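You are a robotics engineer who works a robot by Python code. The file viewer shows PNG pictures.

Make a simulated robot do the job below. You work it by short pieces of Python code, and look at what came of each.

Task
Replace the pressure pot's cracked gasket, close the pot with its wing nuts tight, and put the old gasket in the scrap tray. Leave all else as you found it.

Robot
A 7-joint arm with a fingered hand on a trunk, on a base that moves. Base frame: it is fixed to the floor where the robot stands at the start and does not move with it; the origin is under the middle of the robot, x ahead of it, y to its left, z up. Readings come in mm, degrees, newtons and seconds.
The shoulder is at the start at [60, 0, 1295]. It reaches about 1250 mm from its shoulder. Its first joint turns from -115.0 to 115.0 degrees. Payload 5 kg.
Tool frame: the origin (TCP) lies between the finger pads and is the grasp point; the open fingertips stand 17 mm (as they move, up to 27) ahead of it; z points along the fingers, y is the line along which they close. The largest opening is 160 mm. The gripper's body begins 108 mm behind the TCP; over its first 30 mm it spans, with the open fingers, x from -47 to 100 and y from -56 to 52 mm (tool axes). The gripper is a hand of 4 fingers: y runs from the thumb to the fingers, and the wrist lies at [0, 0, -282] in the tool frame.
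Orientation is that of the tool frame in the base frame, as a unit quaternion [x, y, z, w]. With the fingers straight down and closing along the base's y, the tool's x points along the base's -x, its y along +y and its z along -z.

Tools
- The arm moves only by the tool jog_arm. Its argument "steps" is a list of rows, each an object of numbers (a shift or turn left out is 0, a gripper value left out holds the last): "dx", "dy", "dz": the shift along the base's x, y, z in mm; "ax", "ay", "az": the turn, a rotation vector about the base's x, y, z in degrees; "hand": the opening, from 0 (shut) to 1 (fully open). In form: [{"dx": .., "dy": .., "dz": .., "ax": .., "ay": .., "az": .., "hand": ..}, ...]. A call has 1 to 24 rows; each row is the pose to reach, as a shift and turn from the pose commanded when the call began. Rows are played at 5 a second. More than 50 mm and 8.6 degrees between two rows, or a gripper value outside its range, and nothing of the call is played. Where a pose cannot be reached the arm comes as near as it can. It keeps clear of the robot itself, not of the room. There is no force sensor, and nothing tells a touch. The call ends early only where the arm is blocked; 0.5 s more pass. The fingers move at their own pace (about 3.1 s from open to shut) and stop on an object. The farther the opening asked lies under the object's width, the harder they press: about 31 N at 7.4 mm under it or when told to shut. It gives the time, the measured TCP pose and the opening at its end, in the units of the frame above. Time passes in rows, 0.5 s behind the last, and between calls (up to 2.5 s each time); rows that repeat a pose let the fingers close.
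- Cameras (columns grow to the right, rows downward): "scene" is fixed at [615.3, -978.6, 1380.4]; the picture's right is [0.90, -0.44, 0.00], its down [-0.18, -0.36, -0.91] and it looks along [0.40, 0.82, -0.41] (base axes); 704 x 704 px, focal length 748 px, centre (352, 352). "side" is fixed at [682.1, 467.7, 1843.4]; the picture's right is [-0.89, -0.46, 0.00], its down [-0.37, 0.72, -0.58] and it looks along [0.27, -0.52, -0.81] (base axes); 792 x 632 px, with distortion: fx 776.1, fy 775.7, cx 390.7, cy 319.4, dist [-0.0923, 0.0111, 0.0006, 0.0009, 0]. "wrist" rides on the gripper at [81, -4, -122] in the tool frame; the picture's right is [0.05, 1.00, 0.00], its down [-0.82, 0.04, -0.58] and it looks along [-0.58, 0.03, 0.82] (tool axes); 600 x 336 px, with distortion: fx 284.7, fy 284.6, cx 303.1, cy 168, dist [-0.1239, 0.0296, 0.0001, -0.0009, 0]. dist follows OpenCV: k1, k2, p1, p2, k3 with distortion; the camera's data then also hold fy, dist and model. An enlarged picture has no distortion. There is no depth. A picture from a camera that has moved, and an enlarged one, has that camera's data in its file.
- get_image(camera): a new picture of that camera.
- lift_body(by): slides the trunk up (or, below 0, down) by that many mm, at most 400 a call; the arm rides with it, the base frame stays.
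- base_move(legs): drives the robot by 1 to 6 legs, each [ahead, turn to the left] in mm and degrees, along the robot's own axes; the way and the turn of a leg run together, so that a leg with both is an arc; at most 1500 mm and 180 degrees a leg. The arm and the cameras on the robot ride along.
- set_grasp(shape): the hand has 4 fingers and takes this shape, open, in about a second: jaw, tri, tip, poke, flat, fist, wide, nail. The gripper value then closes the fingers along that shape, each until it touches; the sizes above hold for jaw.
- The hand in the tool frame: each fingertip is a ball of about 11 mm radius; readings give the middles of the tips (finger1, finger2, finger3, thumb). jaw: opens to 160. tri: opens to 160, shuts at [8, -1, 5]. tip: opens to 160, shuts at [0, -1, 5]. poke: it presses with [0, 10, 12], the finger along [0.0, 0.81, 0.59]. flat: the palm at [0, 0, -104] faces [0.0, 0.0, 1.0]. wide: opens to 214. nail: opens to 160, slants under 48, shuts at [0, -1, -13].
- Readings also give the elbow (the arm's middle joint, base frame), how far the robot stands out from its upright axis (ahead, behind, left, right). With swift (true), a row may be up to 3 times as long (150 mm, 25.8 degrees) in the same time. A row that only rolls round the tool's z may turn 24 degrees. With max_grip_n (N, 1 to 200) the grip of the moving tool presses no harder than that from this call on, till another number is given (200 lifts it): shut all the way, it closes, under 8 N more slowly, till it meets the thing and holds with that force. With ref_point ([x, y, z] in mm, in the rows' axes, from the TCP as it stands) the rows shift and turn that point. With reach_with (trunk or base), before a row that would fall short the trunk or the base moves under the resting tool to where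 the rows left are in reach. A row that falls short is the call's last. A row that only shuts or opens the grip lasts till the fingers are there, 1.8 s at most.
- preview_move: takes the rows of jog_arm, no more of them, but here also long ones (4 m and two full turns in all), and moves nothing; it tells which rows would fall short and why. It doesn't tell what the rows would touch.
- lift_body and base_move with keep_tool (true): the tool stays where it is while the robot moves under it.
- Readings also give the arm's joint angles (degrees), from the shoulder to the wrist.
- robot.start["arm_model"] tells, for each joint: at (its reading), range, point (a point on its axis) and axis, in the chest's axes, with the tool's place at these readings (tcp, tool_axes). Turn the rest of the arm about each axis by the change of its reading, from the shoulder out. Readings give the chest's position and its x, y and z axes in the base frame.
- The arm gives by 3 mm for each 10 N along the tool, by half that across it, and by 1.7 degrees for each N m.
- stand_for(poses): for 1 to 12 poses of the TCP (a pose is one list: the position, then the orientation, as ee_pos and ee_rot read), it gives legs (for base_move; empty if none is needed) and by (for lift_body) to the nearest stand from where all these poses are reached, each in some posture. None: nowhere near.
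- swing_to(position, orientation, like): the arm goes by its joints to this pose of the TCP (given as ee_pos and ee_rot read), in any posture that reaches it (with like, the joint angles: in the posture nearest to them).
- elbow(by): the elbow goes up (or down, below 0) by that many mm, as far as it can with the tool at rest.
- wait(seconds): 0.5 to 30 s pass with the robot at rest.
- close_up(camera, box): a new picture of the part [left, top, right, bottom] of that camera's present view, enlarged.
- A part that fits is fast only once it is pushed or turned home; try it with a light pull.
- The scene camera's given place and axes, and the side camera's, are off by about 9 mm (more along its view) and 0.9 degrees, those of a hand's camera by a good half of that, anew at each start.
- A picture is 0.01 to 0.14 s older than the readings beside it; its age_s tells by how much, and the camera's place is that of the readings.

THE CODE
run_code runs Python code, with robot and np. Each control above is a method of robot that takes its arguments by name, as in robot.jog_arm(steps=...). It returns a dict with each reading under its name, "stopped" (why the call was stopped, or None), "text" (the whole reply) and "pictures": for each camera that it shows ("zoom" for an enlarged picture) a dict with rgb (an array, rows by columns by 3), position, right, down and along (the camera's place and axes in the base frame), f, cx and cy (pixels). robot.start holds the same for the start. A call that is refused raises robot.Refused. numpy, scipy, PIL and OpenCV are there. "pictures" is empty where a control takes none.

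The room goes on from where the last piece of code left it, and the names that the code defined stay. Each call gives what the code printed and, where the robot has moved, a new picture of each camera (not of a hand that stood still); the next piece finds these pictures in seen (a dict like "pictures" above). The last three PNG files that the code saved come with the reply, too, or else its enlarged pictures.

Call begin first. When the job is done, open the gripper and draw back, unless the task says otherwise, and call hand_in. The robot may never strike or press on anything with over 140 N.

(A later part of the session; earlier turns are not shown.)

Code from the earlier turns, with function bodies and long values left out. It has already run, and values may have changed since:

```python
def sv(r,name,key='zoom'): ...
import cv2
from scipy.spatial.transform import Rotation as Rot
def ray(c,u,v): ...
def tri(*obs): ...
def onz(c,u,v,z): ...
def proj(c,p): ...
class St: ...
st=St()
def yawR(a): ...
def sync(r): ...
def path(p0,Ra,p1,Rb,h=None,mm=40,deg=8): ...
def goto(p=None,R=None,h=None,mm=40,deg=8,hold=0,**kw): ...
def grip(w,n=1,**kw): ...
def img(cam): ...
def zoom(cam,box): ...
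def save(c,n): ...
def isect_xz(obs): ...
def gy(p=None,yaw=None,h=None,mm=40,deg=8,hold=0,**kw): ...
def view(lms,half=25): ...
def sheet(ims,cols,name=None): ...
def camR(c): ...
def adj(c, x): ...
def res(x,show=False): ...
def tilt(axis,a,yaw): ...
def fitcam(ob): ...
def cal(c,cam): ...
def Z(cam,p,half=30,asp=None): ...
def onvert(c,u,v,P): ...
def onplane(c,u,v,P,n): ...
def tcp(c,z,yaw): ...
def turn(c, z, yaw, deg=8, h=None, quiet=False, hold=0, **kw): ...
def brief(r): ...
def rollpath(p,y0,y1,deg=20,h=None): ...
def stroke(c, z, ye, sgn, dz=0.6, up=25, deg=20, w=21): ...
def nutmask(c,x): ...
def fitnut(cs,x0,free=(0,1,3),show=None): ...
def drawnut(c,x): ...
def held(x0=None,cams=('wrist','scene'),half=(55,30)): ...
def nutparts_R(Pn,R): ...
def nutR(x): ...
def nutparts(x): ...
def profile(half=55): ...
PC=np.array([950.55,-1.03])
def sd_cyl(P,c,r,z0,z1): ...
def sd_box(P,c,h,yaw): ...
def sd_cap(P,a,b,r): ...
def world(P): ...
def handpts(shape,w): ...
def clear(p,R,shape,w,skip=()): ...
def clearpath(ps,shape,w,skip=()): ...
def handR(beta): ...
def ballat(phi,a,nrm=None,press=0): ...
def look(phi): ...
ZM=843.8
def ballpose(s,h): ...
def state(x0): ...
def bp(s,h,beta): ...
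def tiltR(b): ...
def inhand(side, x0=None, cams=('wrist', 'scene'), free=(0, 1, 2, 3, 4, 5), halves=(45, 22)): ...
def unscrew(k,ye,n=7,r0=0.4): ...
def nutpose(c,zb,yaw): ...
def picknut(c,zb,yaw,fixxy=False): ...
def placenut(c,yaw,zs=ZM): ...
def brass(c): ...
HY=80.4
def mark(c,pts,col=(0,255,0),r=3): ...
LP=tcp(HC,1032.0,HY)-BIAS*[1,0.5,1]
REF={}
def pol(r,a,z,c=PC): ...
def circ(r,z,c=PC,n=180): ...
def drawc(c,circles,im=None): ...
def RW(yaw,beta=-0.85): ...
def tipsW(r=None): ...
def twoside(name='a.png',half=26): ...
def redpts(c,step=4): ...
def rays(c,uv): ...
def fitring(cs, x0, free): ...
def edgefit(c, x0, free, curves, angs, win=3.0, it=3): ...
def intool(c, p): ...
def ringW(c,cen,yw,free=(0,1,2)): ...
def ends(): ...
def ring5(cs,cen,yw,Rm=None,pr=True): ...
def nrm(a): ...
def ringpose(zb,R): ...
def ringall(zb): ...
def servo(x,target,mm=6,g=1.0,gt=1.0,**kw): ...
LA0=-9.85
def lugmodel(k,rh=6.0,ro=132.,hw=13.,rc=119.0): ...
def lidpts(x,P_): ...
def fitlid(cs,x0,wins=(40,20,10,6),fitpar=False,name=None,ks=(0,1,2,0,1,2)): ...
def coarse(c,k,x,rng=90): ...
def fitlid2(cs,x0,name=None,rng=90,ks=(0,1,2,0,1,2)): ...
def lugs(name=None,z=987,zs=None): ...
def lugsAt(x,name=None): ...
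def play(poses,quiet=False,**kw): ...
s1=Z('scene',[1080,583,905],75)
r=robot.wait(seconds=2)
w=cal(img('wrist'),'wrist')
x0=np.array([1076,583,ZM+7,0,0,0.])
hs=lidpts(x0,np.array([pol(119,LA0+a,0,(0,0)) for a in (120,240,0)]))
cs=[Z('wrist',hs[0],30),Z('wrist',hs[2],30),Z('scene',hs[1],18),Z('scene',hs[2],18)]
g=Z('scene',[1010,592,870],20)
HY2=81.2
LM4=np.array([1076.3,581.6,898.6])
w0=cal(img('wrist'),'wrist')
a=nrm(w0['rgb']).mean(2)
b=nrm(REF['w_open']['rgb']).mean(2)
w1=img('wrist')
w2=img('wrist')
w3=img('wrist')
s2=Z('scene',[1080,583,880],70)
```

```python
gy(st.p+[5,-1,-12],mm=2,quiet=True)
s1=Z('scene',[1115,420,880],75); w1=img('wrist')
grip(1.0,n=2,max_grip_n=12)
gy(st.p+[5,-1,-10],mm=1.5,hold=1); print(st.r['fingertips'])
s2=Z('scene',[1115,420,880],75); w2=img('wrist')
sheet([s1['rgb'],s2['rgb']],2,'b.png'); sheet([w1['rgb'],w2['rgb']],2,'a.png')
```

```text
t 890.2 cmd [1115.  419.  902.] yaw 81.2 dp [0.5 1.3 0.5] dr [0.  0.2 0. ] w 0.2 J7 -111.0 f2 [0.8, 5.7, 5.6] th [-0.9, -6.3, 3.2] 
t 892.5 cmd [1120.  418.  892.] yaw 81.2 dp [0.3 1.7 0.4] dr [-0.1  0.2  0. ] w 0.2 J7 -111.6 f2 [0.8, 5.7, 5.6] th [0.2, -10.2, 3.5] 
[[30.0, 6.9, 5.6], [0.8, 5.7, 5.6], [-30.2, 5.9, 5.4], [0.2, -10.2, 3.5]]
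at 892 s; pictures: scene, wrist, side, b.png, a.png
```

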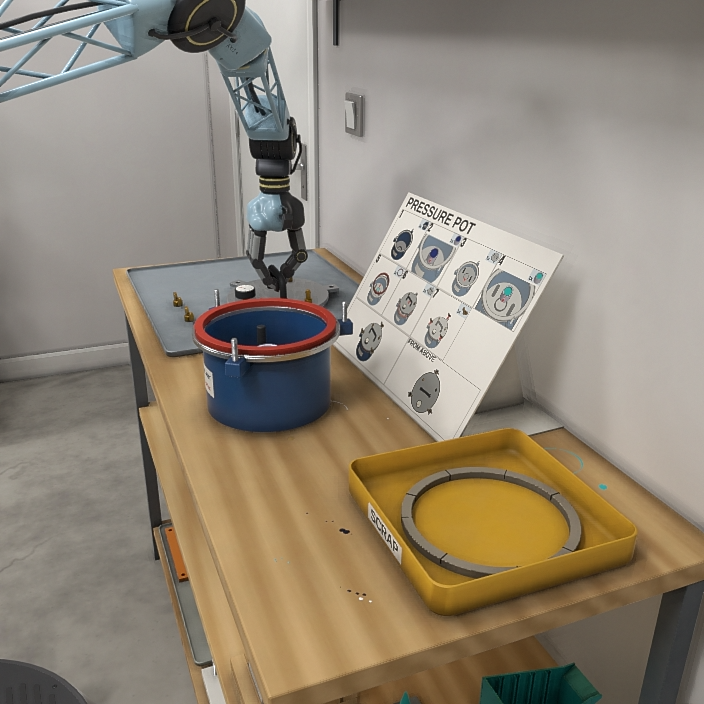

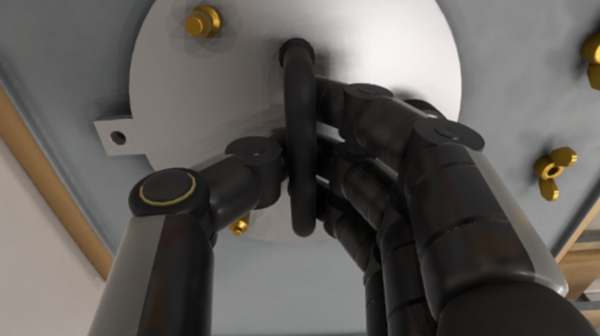

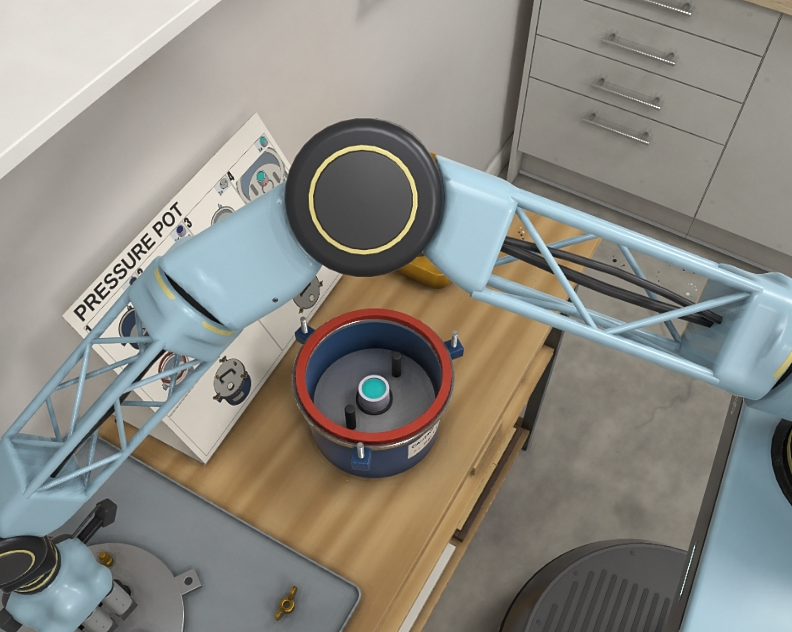

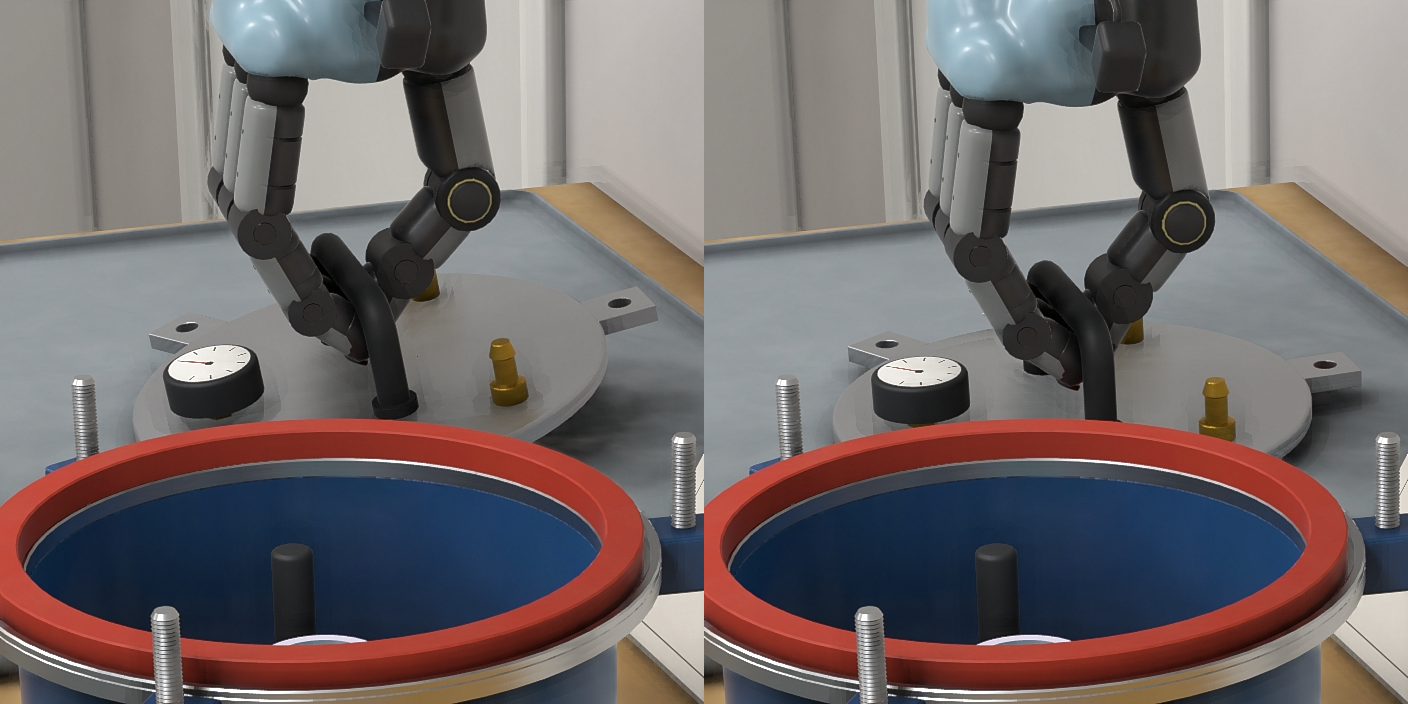

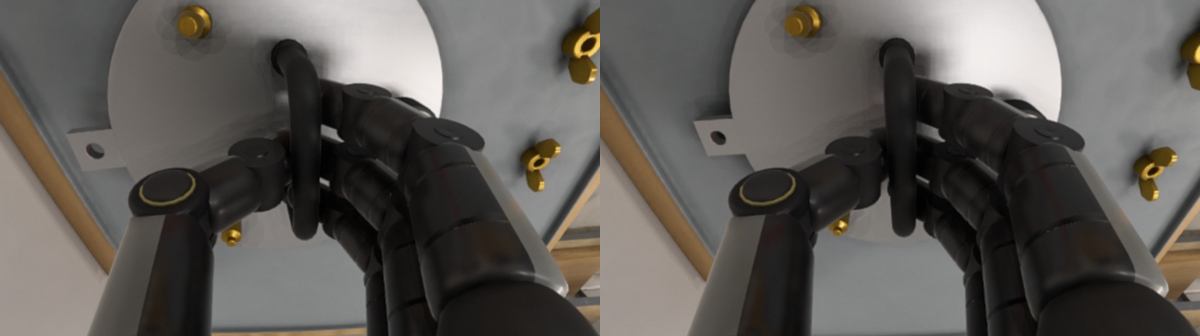

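```python
def lidW(tag='',x0=None):
    w=cal(img('wrist'),'wrist')
    x0=np.r_[st.p+[0,0,-36],0,0] if x0 is None else x0
    aa=np.r_[np.arange(-135,-100,2),np.arange(-82,-70,2),np.arange(100,135,2),np.arange(-30,-10,2),np.arange(5,12,2)]+st.yaw
    x,e,n=edgefit(w,x0,(0,1,2),[(104,0)],[aa],win=8,it=1)
    x,e,n=edgefit(w,x,(0,1,2),[(104,0)],[aa],win=3)
    return x,w
gy(st.p+[1,0,-5],mm=1.5,hold=1); print(st.r['fingertips'])
LM5=st.p.copy(); ws=[img('wrist')['rgb']]; ss=[Z('scene',[1115,420,880],75)['rgb']]
gy(LM5+[0,0,14],mm=2,hold=1,max_grip_n=14); print(st.r['fingertips'])
ws.append(img('wrist')['rgb']); ss.append(Z('scene',[1115,420,880],75)['rgb'])
r=robot.wait(seconds=5); print(r['fingertips'])
ws.append(img('wrist')['rgb']); ss.append(Z('scene',[1115,420,880],75)['rgb'])
sheet([cv2.resize(s,(600,600)) for s in ss],3,'b.png'); sheet(ws,3,'a.png')
```

```text
t 893.5 cmd [1121.  418.  887.] yaw 81.2 dp [1.2 0.9 1. ] dr [-0.2  0.3  0. ] w 0.2 J7 -111.6 f2 [0.8, 5.7, 5.6] th [0.2, -10.2, 3.5] 
[[30.0, 6.9, 5.6], [0.8, 5.7, 5.6], [-30.2, 5.9, 5.4], [0.2, -10.2, 3.5]]
t 896.1 cmd [1121.  418.  901.] yaw 81.2 dp [ 0.2 -0.2  0.7] dr [0.2 0.1 0. ] w 0.2 J7 -111.6 f2 [0.0, 6.2, 6.2] th [0.3, -8.2, 3.5] 
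[[29.5, 6.8, 6.0], [0.0, 6.2, 6.2], [-30.5, 4.6, 5.9], [0.3, -8.2, 3.5]]
[[29.5, 6.8, 6.0], [0.0, 6.2, 6.2], [-30.5, 4.6, 5.9], [0.3, -8.2, 3.5]]
at 901 s; pictures: scene, wrist, side, b.png, a.png
```

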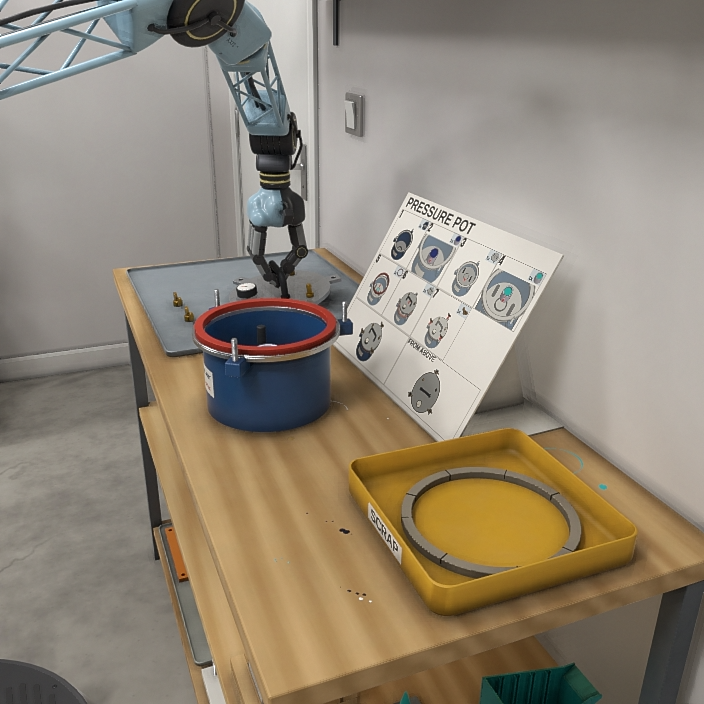

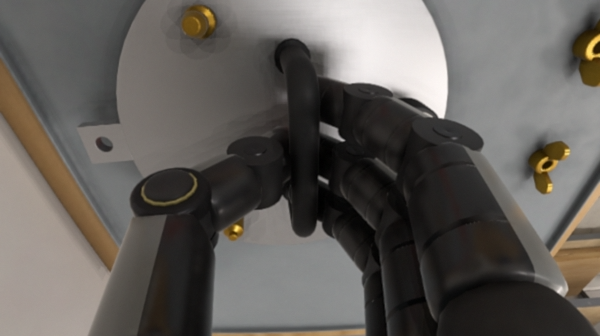

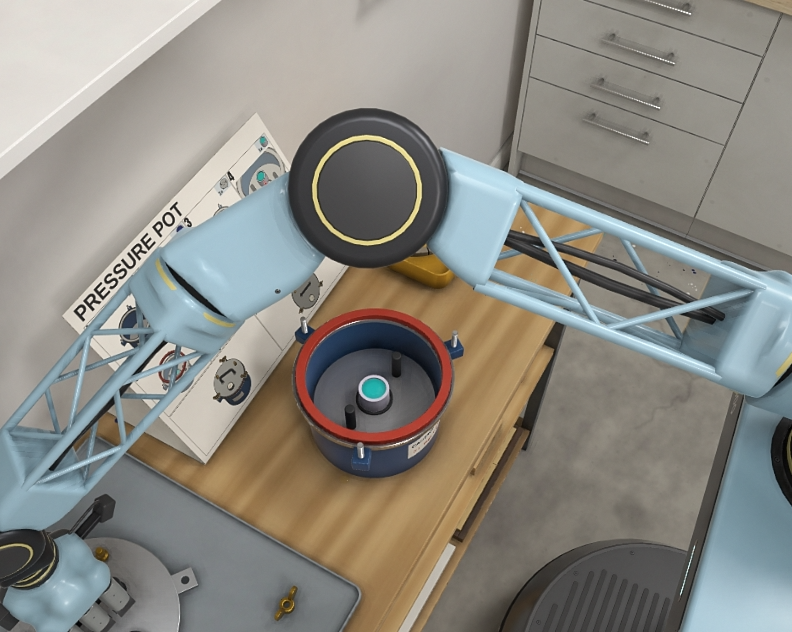

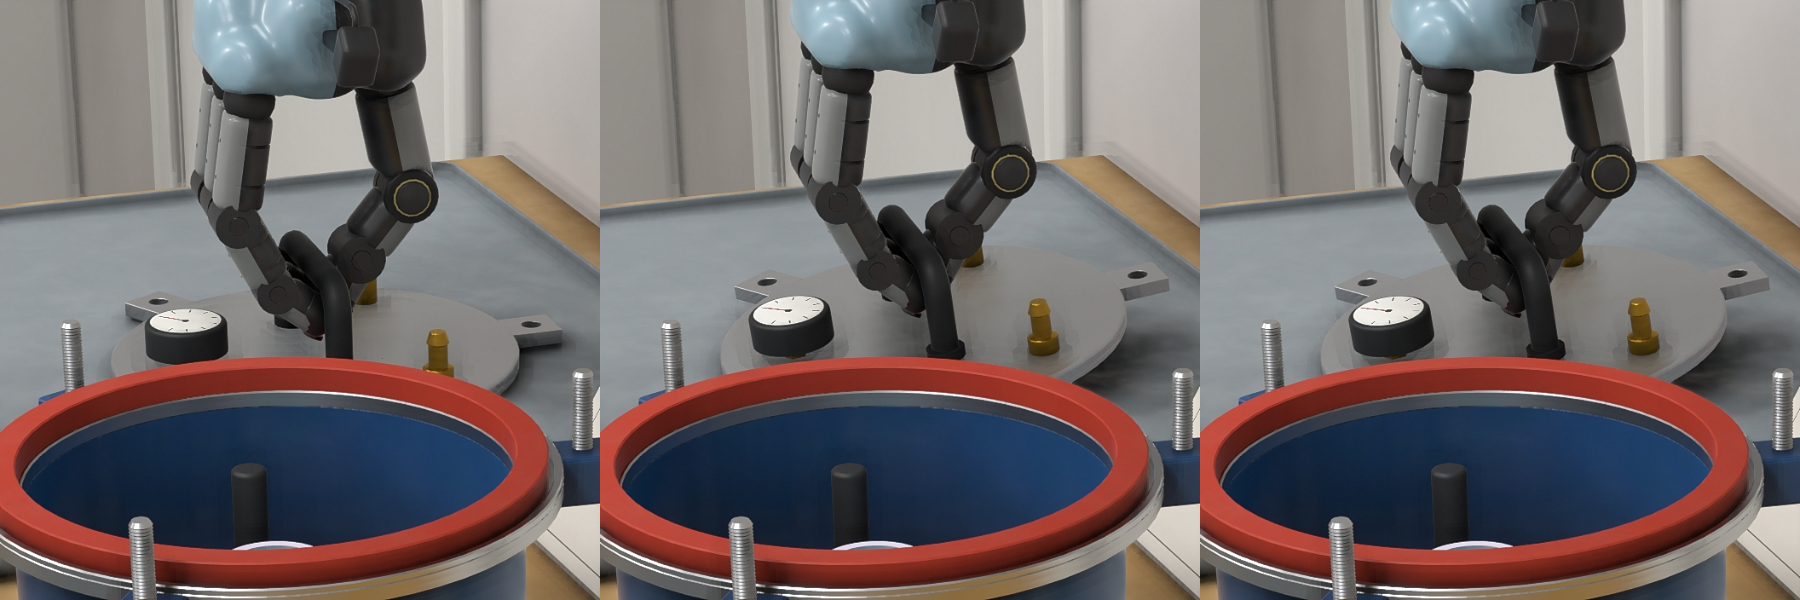

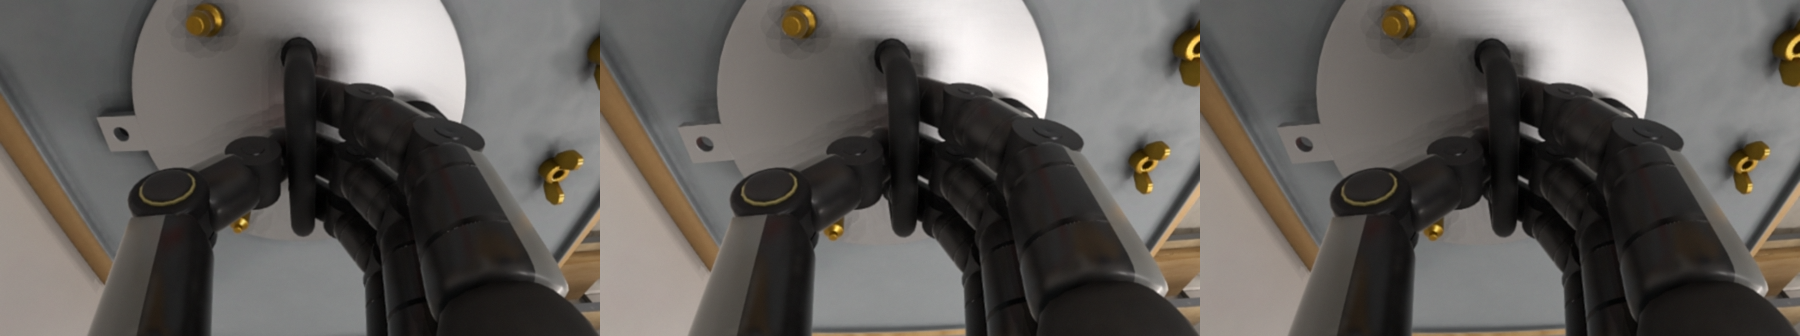

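```python
gy(LM5,mm=2,hold=1)
grip(14,n=3,quiet=True); grip(36,n=3,max_grip_n=200)
gy(st.p+[0,0,14],mm=4,hold=1)
def discW(w,x0,yw):
    aa=np.r_[np.arange(-150,-100,2),np.arange(-82,-66,2),np.arange(100,150,2),np.arange(-20,15,2)]+yw
    x,e,n=edgefit(w,np.r_[x0,0,0],(0,1,2),[(104,-0.5)],[aa],win=10,it=1)
    x,e,n=edgefit(w,x,(0,1,2),[(104,-0.5)],[aa],win=3)
    rel=yawR(yw).inv().apply(x[:3]-np.array(w['position']))
    print('disc',x[:3].round(1),round(e,2),n,'from camera, tool axes',rel.round(2)); return x,rel
_,rel1=discW(REF['w_open'],[950.9,-1.1,983.8],HY)
w=cal(img('wrist'),'wrist'); xd,rel=discW(w,[1122,419,851],HY2)
print('hole C',onz(w,*( (122,109)),851))
a=nrm(w['rgb']).mean(2); b=nrm(REF['w_open']['rgb']).mean(2)
save(cv2.resize(np.stack([a,b,b],-1).clip(0,255).astype(np.uint8),None,fx=2,fy=2),'a.png')
```

```text
t 902.8 cmd [1121.  418.  887.] yaw 81.2 dp [-0.1 -0.7  0.5] dr [-0.1  0.3  0. ] w 0.2 J7 -111.8 f2 [0.0, 6.2, 6.2] th [0.2, -9.5, 4.1] 
t 906.3 cmd [1121.  418.  887.] yaw 81.2 dp [ 0.4 -0.5  0.8] dr [0.2 0.1 0. ] w 36.4 J7 -110.5 f2 [-0.2, 28.5, 6.3] th [0.0, -31.5, 4.1] 
t 907.5 cmd [1121.  418.  901.] yaw 81.2 dp [1.5 0.4 0.3] dr [0.2 0.1 0. ] w 36.4 J7 -110.7 f2 [-0.2, 28.5, 6.3] th [0.0, -31.5, 4.1] 
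disc [952.5  -2.9 984.2] 0.29 42 from camera, tool axes [-78.83   1.95 173.62]
disc [1121.   418.1  853. ] 0.15 46 from camera, tool axes [-80.36   4.35 174.44]
hole C [1242.55  398.34  851.  ]
at 907 s; pictures: scene, wrist, side, a.png
```

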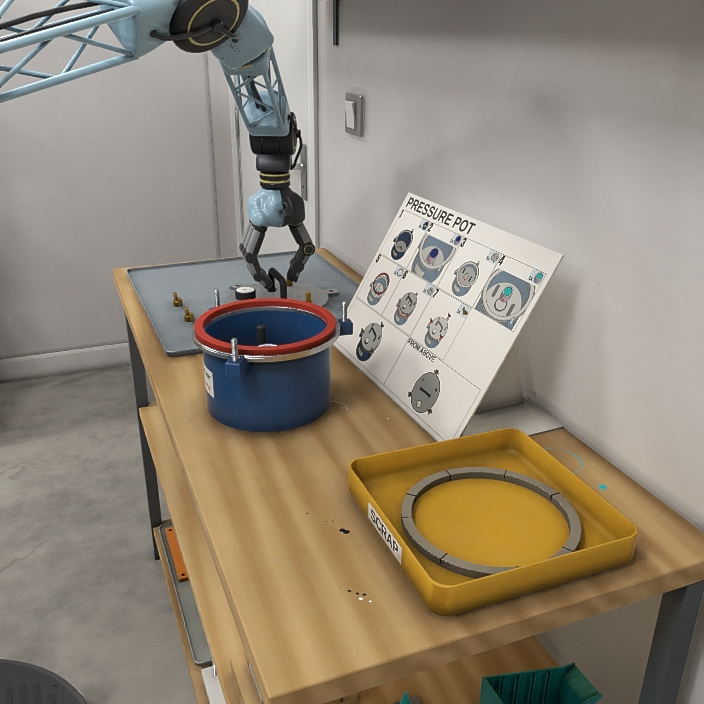

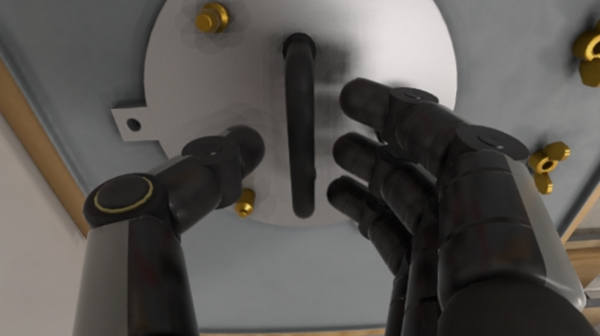

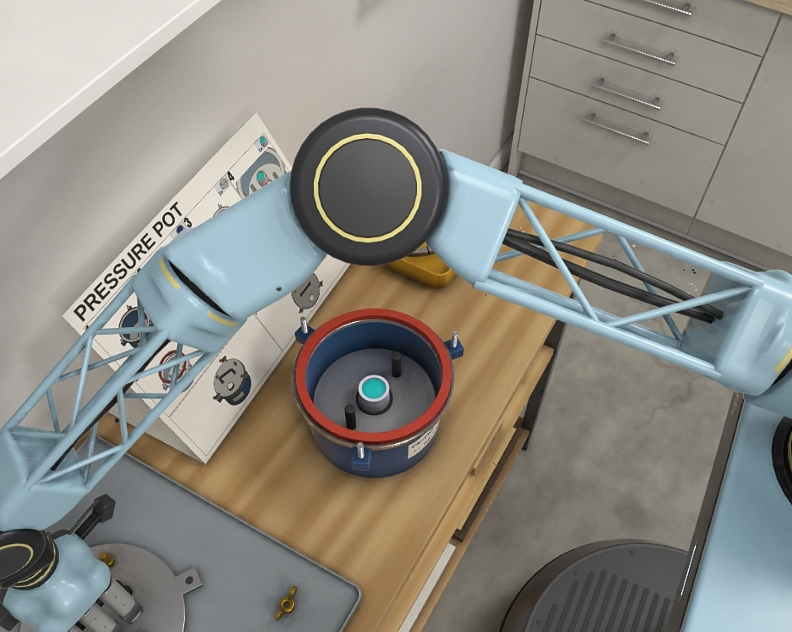

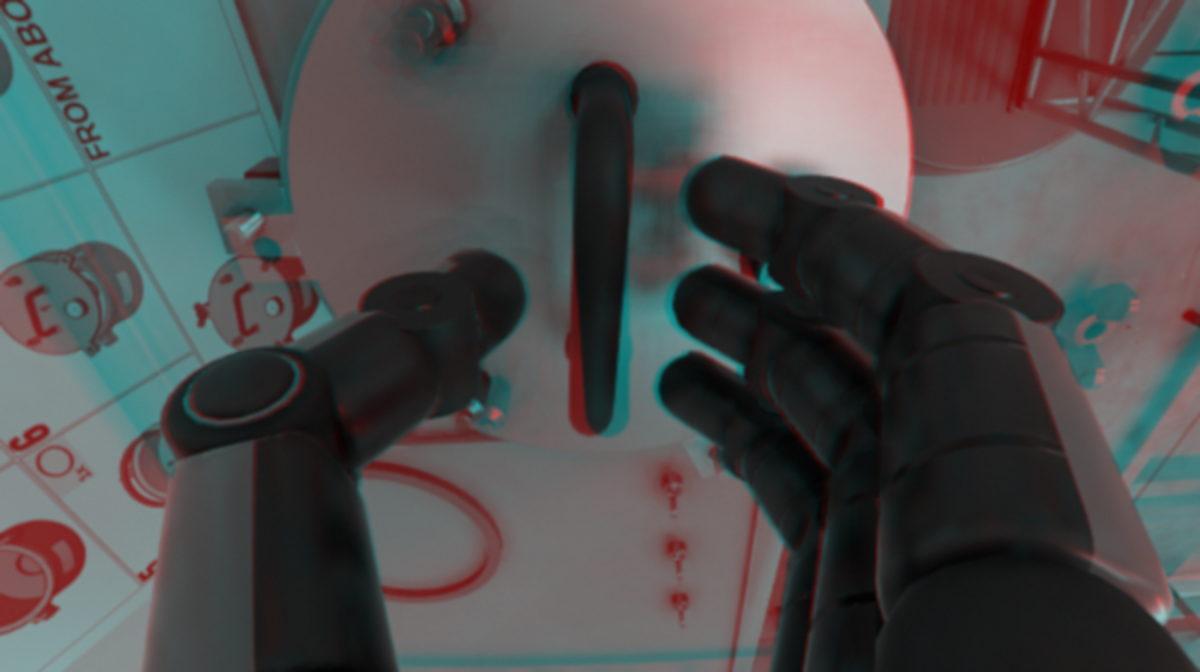

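```python
hc=onz(w,134,125,853); print(hc,np.hypot(*(hc-xd[:3])[:2]))
HY3=np.degrees(np.arctan2(hc[1]-xd[1],hc[0]-xd[0]))+90.25; print(HY3)
gy(st.p+yawR(HY2).apply([-0.8,2.4,0])+[0,0,1.8],HY3,mm=2,deg=2,hold=1)
w=cal(img('wrist'),'wrist'); xd,rel=discW(w,xd[:3],HY3)
a=nrm(w['rgb']).mean(2); LM6=st.p.copy()
grip(20,n=2,quiet=True)
grip(0,n=4,max_grip_n=10); print(st.r['fingertips'])
grip(0,n=2,max_grip_n=18,quiet=True)
grip(0,n=3,max_grip_n=27); print(st.r['fingertips'])
w1=cal(img('wrist'),'wrist'); discW(w1,xd[:3],HY3)
gy(LM6+[0,0,12],mm=3,hold=1); print(st.r['fingertips'])
w2=cal(img('wrist'),'wrist'); discW(w2,xd[:3]+[0,0,12],HY3)
sheet([np.stack([a,b,b],-1).clip(0,255).astype(np.uint8),w1['rgb'],w2['rgb']],2,'a.png')
save(Z('scene',[1115,420,890],75),'b.png')
```

```text
[1237.53  410.33  853.  ] 116.80003223682473
86.45168964556241
t 908.7 cmd [1118.8  419.2  902.8] yaw 86.5 dp [0.1 0.1 1.3] dr [ 0.   0.2 -0.1] w 36.4 J7 -115.3 f2 [-0.2, 28.5, 6.3] th [0.0, -31.5, 4.1] 
disc [1121.7  418.3  852.3] 0.16 48 from camera, tool axes [-79.56   2.18 177.1 ]
t 911.4 cmd [1118.8  419.2  902.8] yaw 86.5 dp [-0.1  0.3  0.8] dr [ 0.   0.  -0.2] w 9.1 J7 -115.2 f2 [0.1, 15.0, 5.6] th [-0.5, -17.7, 3.8] 
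[[29.9, 15.2, 7.1], [0.1, 15.0, 5.6], [-30.0, 14.8, 5.9], [-0.5, -17.7, 3.8]]
t 912.8 cmd [1118.8  419.2  902.8] yaw 86.5 dp [ 1.6  1.1 -0.2] dr [ 0.   0.  -0.3] w 9.2 J7 -115.2 f2 [0.0, 14.0, 5.6] th [0.3, -17.0, 3.8] 
[[30.3, 14.0, 7.2], [0.0, 14.0, 5.6], [-29.6, 14.5, 5.8], [0.3, -17.0, 3.8]]
disc [1120.9  418.   853.3] 0.14 46 from camera, tool axes [-78.83   1.74 176.22]
t 914.1 cmd [1118.8  419.2  914.8] yaw 86.5 dp [1.4 0.4 0.6] dr [ 0.2 -0.  -0.1] w 9.1 J7 -115.5 f2 [0.0, 14.0, 5.6] th [0.3, -17.0, 3.8] 
[[30.3, 14.0, 7.2], [0.0, 14.0, 5.6], [-29.6, 14.5, 5.8], [0.3, -17.0, 3.8]]
disc [1124.1  418.8  865.3] 0.3 43 from camera, tool axes [-79.71  -0.52 175.72]
at 914 s; pictures: scene, wrist, side, a.png, b.png
```

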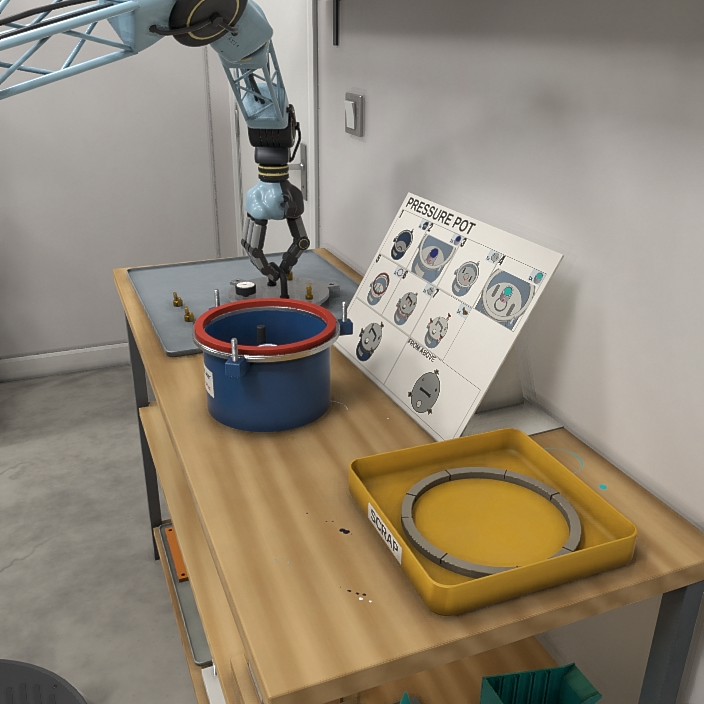

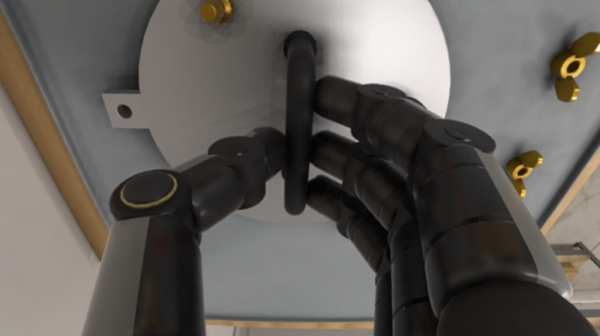

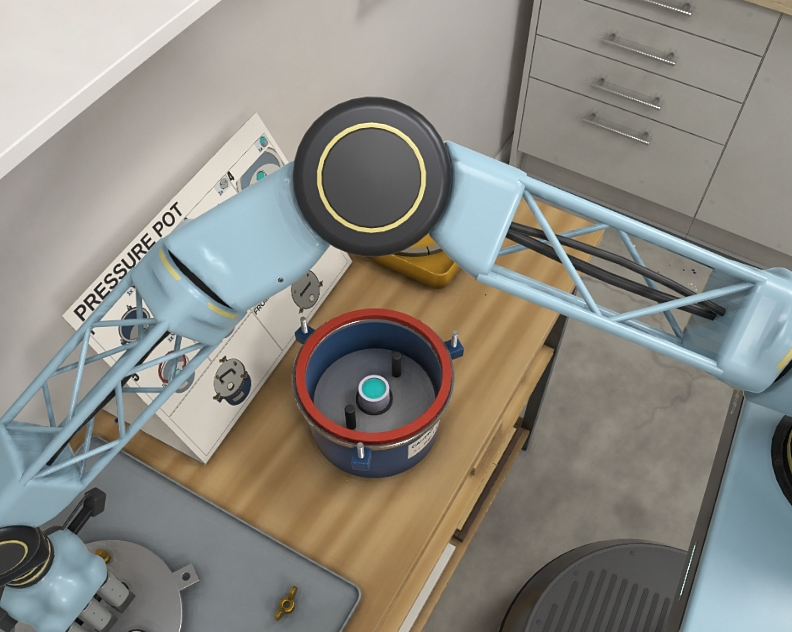

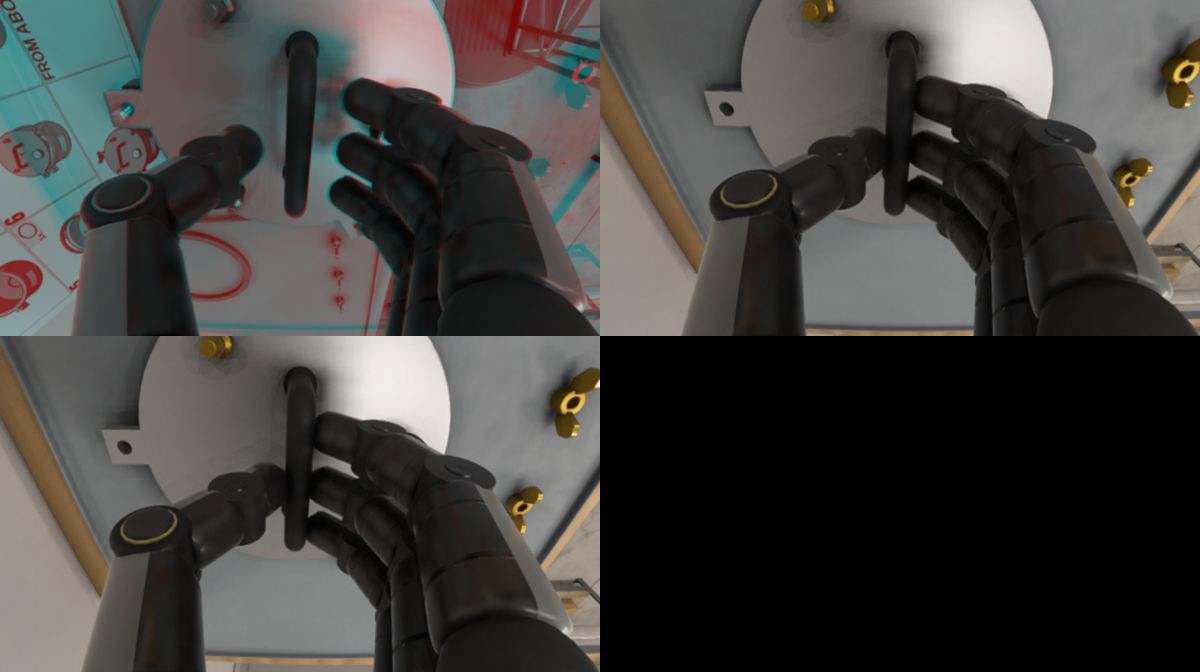

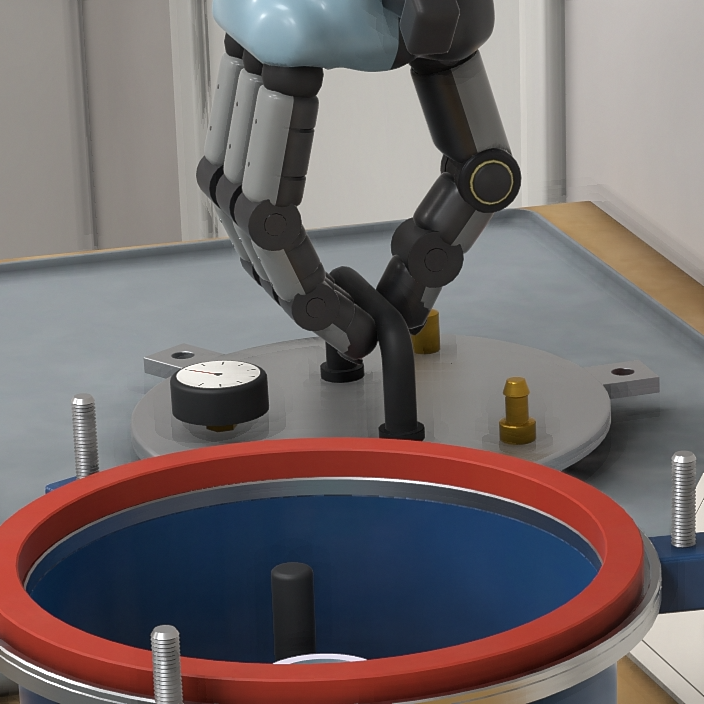

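```python
for q,yw in (([1090,570,920],80.4),([1119,419,915],86),([1119,419,933],86),([1090,570,916],80.4),([1090,570,930],80.4),([1119,419,916],80.4)):
    gy(q,yw,mm=18,deg=2); w=cal(img('wrist'),'wrist'); discW(w,st.p+[3,0,-49],yw)
    if st.r['gripper_width']<6: break
print(st.r['fingertips'])
a=nrm(w['rgb']).mean(2); b2=nrm(w2['rgb']).mean(2)
save(cv2.resize(np.stack([a,b2,b2],-1).clip(0,255).astype(np.uint8),None,fx=2,fy=2),'a.png')
```

```text
t 916.3 cmd [1090.  570.  920.] yaw 80.4 dp [0.3 1.5 1. ] dr [ 0.1  0.2 -0.2] w 9.0 J7 -107.6 f2 [0.0, 14.0, 5.6] th [0.3, -17.0, 3.8] 
disc [1096.3  569.1  871.8] 0.27 47 from camera, tool axes [-79.85  -1.41 175.67]
t 918.7 cmd [1119.  419.  915.] yaw 86 dp [ 0.1  0.6 -0.5] dr [ 0.2  0.1 -0.1] w 9.0 J7 -116.2 f2 [-0.3, 14.2, 7.4] th [0.3, -17.0, 3.8] 
disc [1124.4  419.6  866.5] 0.23 42 from camera, tool axes [-80.67  -1.49 175.11]
t 919.5 cmd [1119.  419.  933.] yaw 86 dp [-0.5 -0.2 -0.4] dr [ 0.3 -0.  -0.1] w 9.0 J7 -116.4 f2 [-0.3, 14.2, 7.4] th [0.3, -17.0, 3.8] 
disc [1125.   419.2  883.6] 0.17 40 from camera, tool axes [-80.97  -2.03 174.63]
t 922.5 cmd [1090.  570.  916.] yaw 80.4 dp [-0.6  0.9  0.9] dr [ 0.3 -0.   0.1] w 9.0 J7 -108.7 f2 [-0.3, 14.2, 7.4] th [0.3, -17.0, 3.8] 
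disc [1094.8  570.6  866.3] 0.27 50 from camera, tool axes [-80.36  -0.96 175.64]
t 923.2 cmd [1090.  570.  930.] yaw 80.4 dp [-1.2  1.1  0.7] dr [ 0.3 -0.   0.1] w 9.0 J7 -108.7 f2 [-0.3, 14.2, 7.4] th [0.3, -17.0, 3.8] 
disc [1094.6  569.4  880.6] 0.16 41 from camera, tool axes [-80.14  -0.39 175.35]
t 925.6 cmd [1119.  419.  916.] yaw 80.4 dp [ 0.7  1.7 -0.2] dr [-0.1  0.2 -0.4] w 9.0 J7 -112.1 f2 [-0.3, 14.2, 7.4] th [0.3, -17.0, 3.8] 
disc [1123.9  417.9  866.9] 0.17 45 from camera, tool axes [-78.9   -1.26 176.31]
[[30.3, 14.0, 7.2], [-0.3, 14.2, 7.4], [-29.6, 14.5, 5.8], [0.3, -17.0, 3.8]]
at 926 s; pictures: scene, wrist, side, a.png
```

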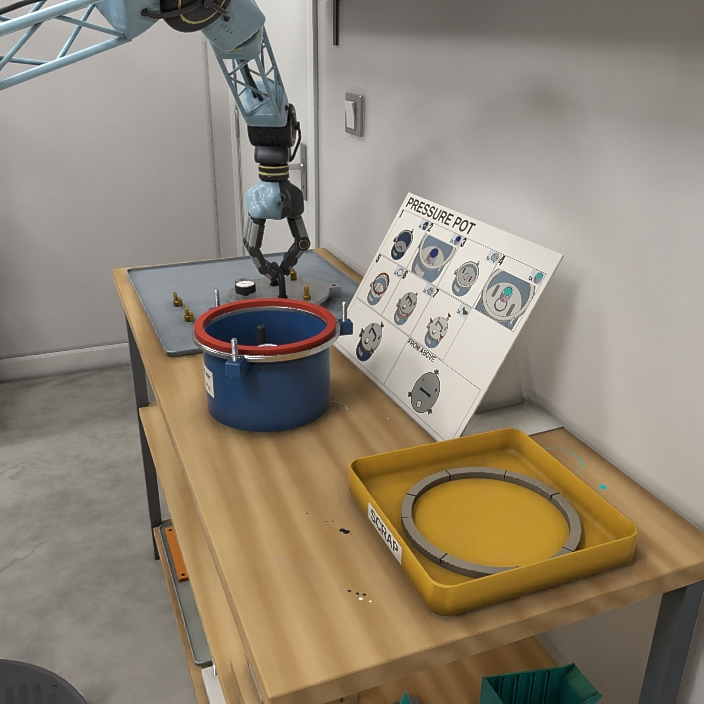

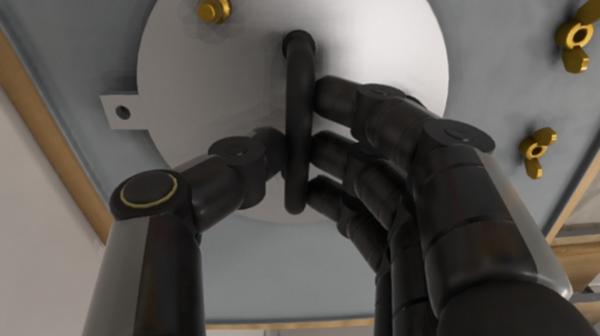

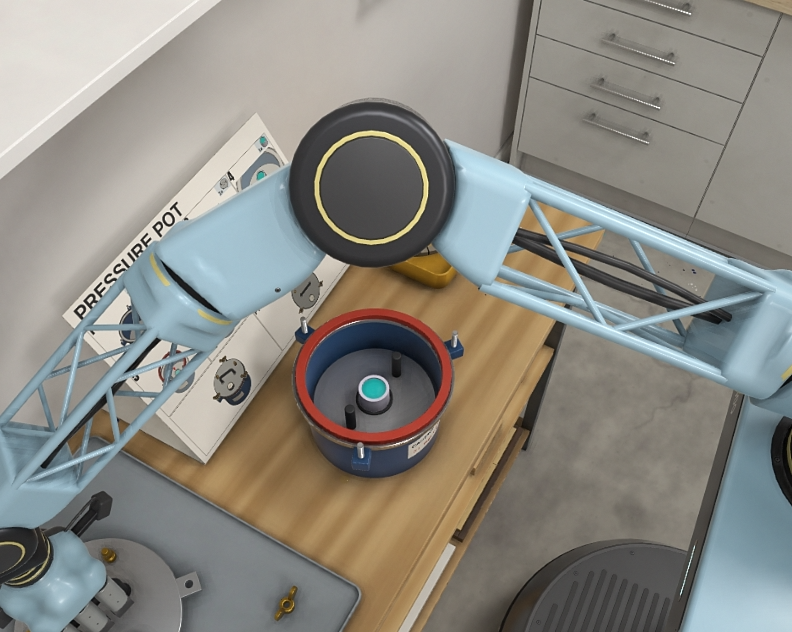

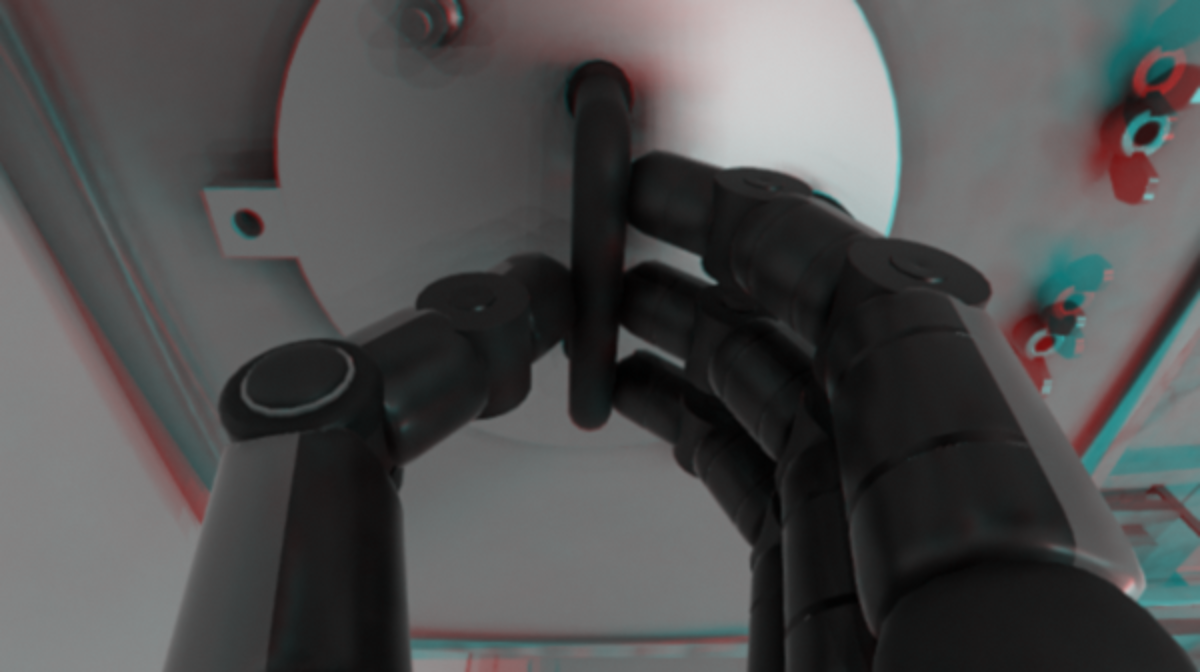

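```python
gy([1110,415,945],mm=10,quiet=True)
gy([1000,320,1076],mm=16)
if st.r['gripper_width']>7.5:
    gy([LP[0]-2,LP[1]+25,1076],mm=16,quiet=True)
    gy([LP[0]-2,LP[1],1076],mm=9,hold=1)
    x0=np.array([PC[0]+1,PC[1],1027,-0.5,-3,0])
    cs=lugsAt(x0); xl=fitlid2(cs,x0,name='a.png',rng=100)
```

```text
t 930.1 cmd [1000.  320. 1076.] yaw 80.4 dp [0.3 0.2 1. ] dr [-0.1  0.2 -0.4] w 7.8 J7 -105.8 f2 [-0.3, 14.2, 7.4] th [0.3, -17.0, 3.8] 
t 936.2 cmd [ 947.4   -1.2 1076. ] yaw 80.4 dp [ 1.8  2.8 -0.8] dr [-0.1  0.2 -0.4] w 7.8 J7 -128.7 f2 [-0.3, 14.2, 7.4] th [0.3, -17.0, 3.8] 
coarse res [2.0, -0.0, 1.0, -0.0, -2.0, -1.0, -0.0, -0.0, 2.0, 0.0, 0.0, 1.0] [np.float64(1.51), np.float64(1.7), np.float64(1.53), np.float64(1.97), np.float64(1.73), np.float64(1.06)]
lid [ 951.68   -0.49 1025.14   -0.93   -2.53    0.12]  med px 0.9 386 | holes-studs [[1.0, 0.7, 1021.5], [1.3, 0.1, 1023.3], [1.1, 0.8, 1030.6]]
at 936 s; pictures: scene, wrist, side, a.png
```

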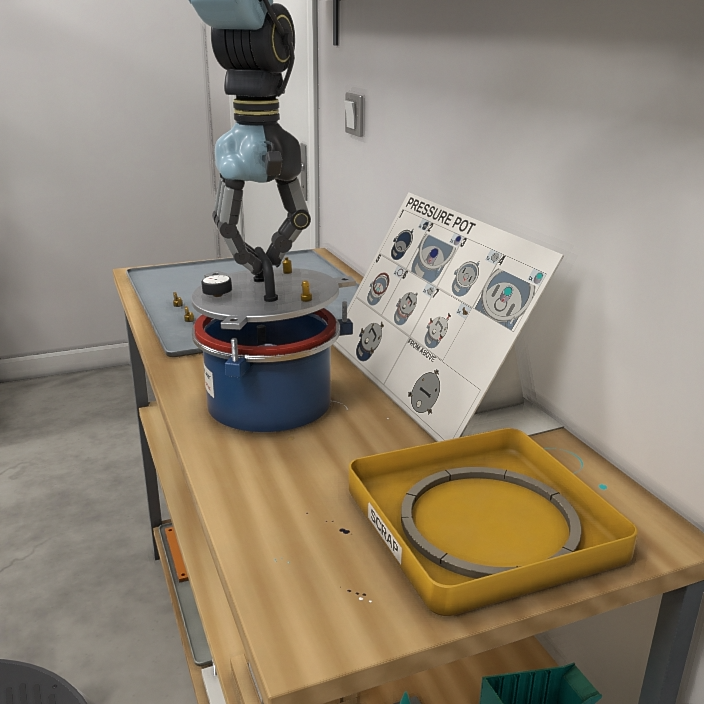

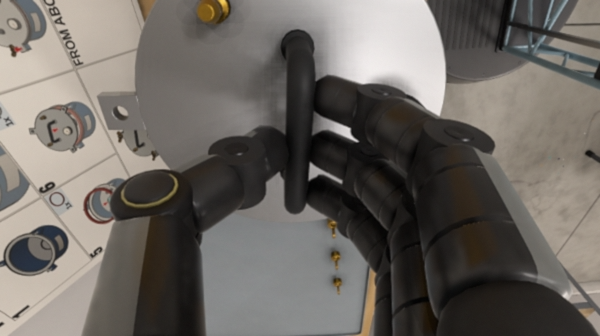

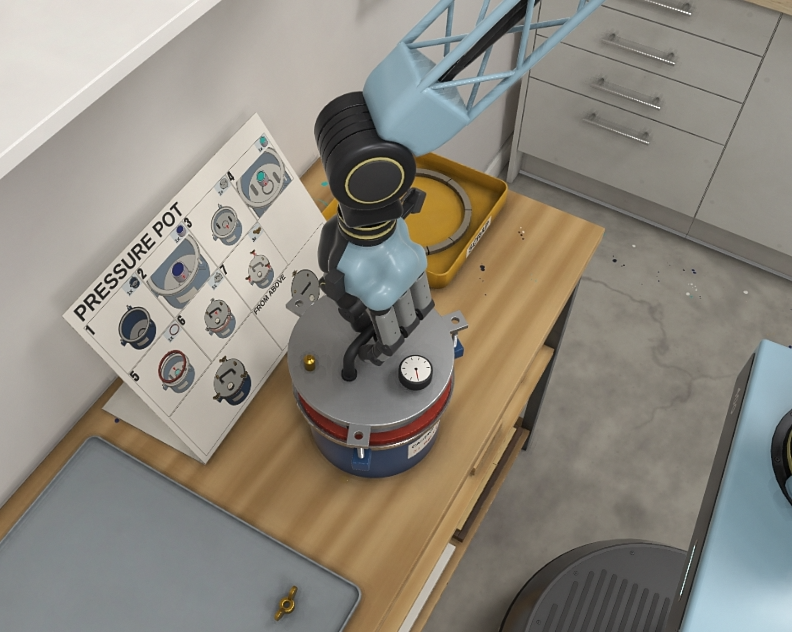

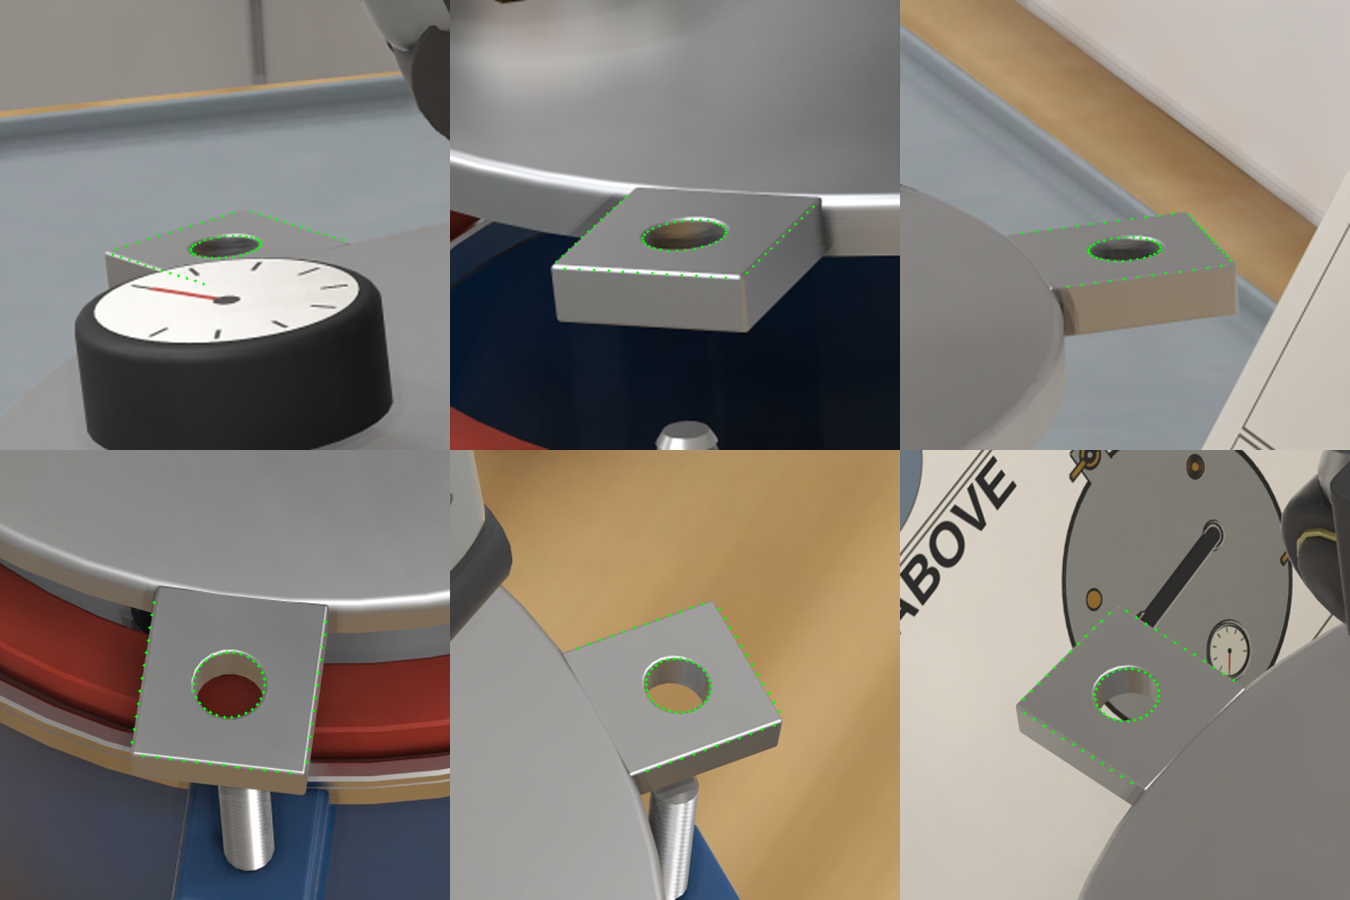

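```python
LT=np.array([950.7,-1.05])
def lidservo(x,z,mm=4,gt=1.0):
    Rc=Rot.from_rotvec([-x[3]*gt,-x[4]*gt,-x[5]],degrees=True); c=np.array(x[:3])
    return goto(np.r_[LT,z]+Rc.apply(st.p-c),Rc*st.R,mm=mm,deg=0.8,hold=1)
lidservo(xl,1009)
x0=np.r_[LT,1009,0,0,0]; cs=lugsAt(x0); xl=fitlid2(cs,x0,rng=60)
lidservo(xl,1006.5,mm=1.5,gt=0.7)
x0=np.r_[LT,1006.5,0,0,0]; cs=lugsAt(x0-[0,0,4,0,0,0]); xl=fitlid2(cs,x0,name='a.png',rng=60)
```

```text
t 937.5 cmd [ 948.7   -2.6 1060. ] yaw 80.4 dp [ 0.6  2.1 -0.4] dr [ 0.   0.1 -0.2] w 7.8 J7 -129.9 f2 [-0.3, 14.2, 7.4] th [0.3, -17.0, 3.8] 
coarse res [1.0, 0.0, 1.0, 0.0, -2.0, -1.0, -1.0, -0.0, 3.0, -0.0, 1.0, 1.0] [np.float64(1.6), np.float64(1.83), np.float64(1.71), np.float64(1.91), np.float64(1.74), np.float64(1.24)]
lid [ 951.53   -1.31 1008.77    0.03   -0.78    0.18]  med px 0.9 394 | holes-studs [[0.7, -0.2, 1008.3], [1.2, -0.8, 1007.7], [1.0, 0.1, 1010.4]]
t 938.4 cmd [ 948.3   -2.3 1057.7] yaw 80.4 dp [2.  1.2 1.2] dr [ 0.2 -0.2 -0. ] w 7.8 J7 -130.1 f2 [-0.3, 14.2, 7.4] th [0.3, -17.0, 3.8] 
coarse res [3.0, 0.0, 1.0, 0.0, -2.0, -1.0, -1.0, -0.0, 2.0, -1.0, 0.0, 3.0] [np.float64(1.64), np.float64(1.84), np.float64(1.72), np.float64(1.92), np.float64(1.74), np.float64(1.27)]
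lid [ 950.64   -1.69 1007.04    0.11   -0.5     0.16]  med px 0.9 394 | holes-studs [[-0.2, -0.5, 1006.9], [0.3, -1.1, 1006.2], [0.1, -0.3, 1008.0]]
at 938 s; pictures: scene, wrist, side, a.png
```

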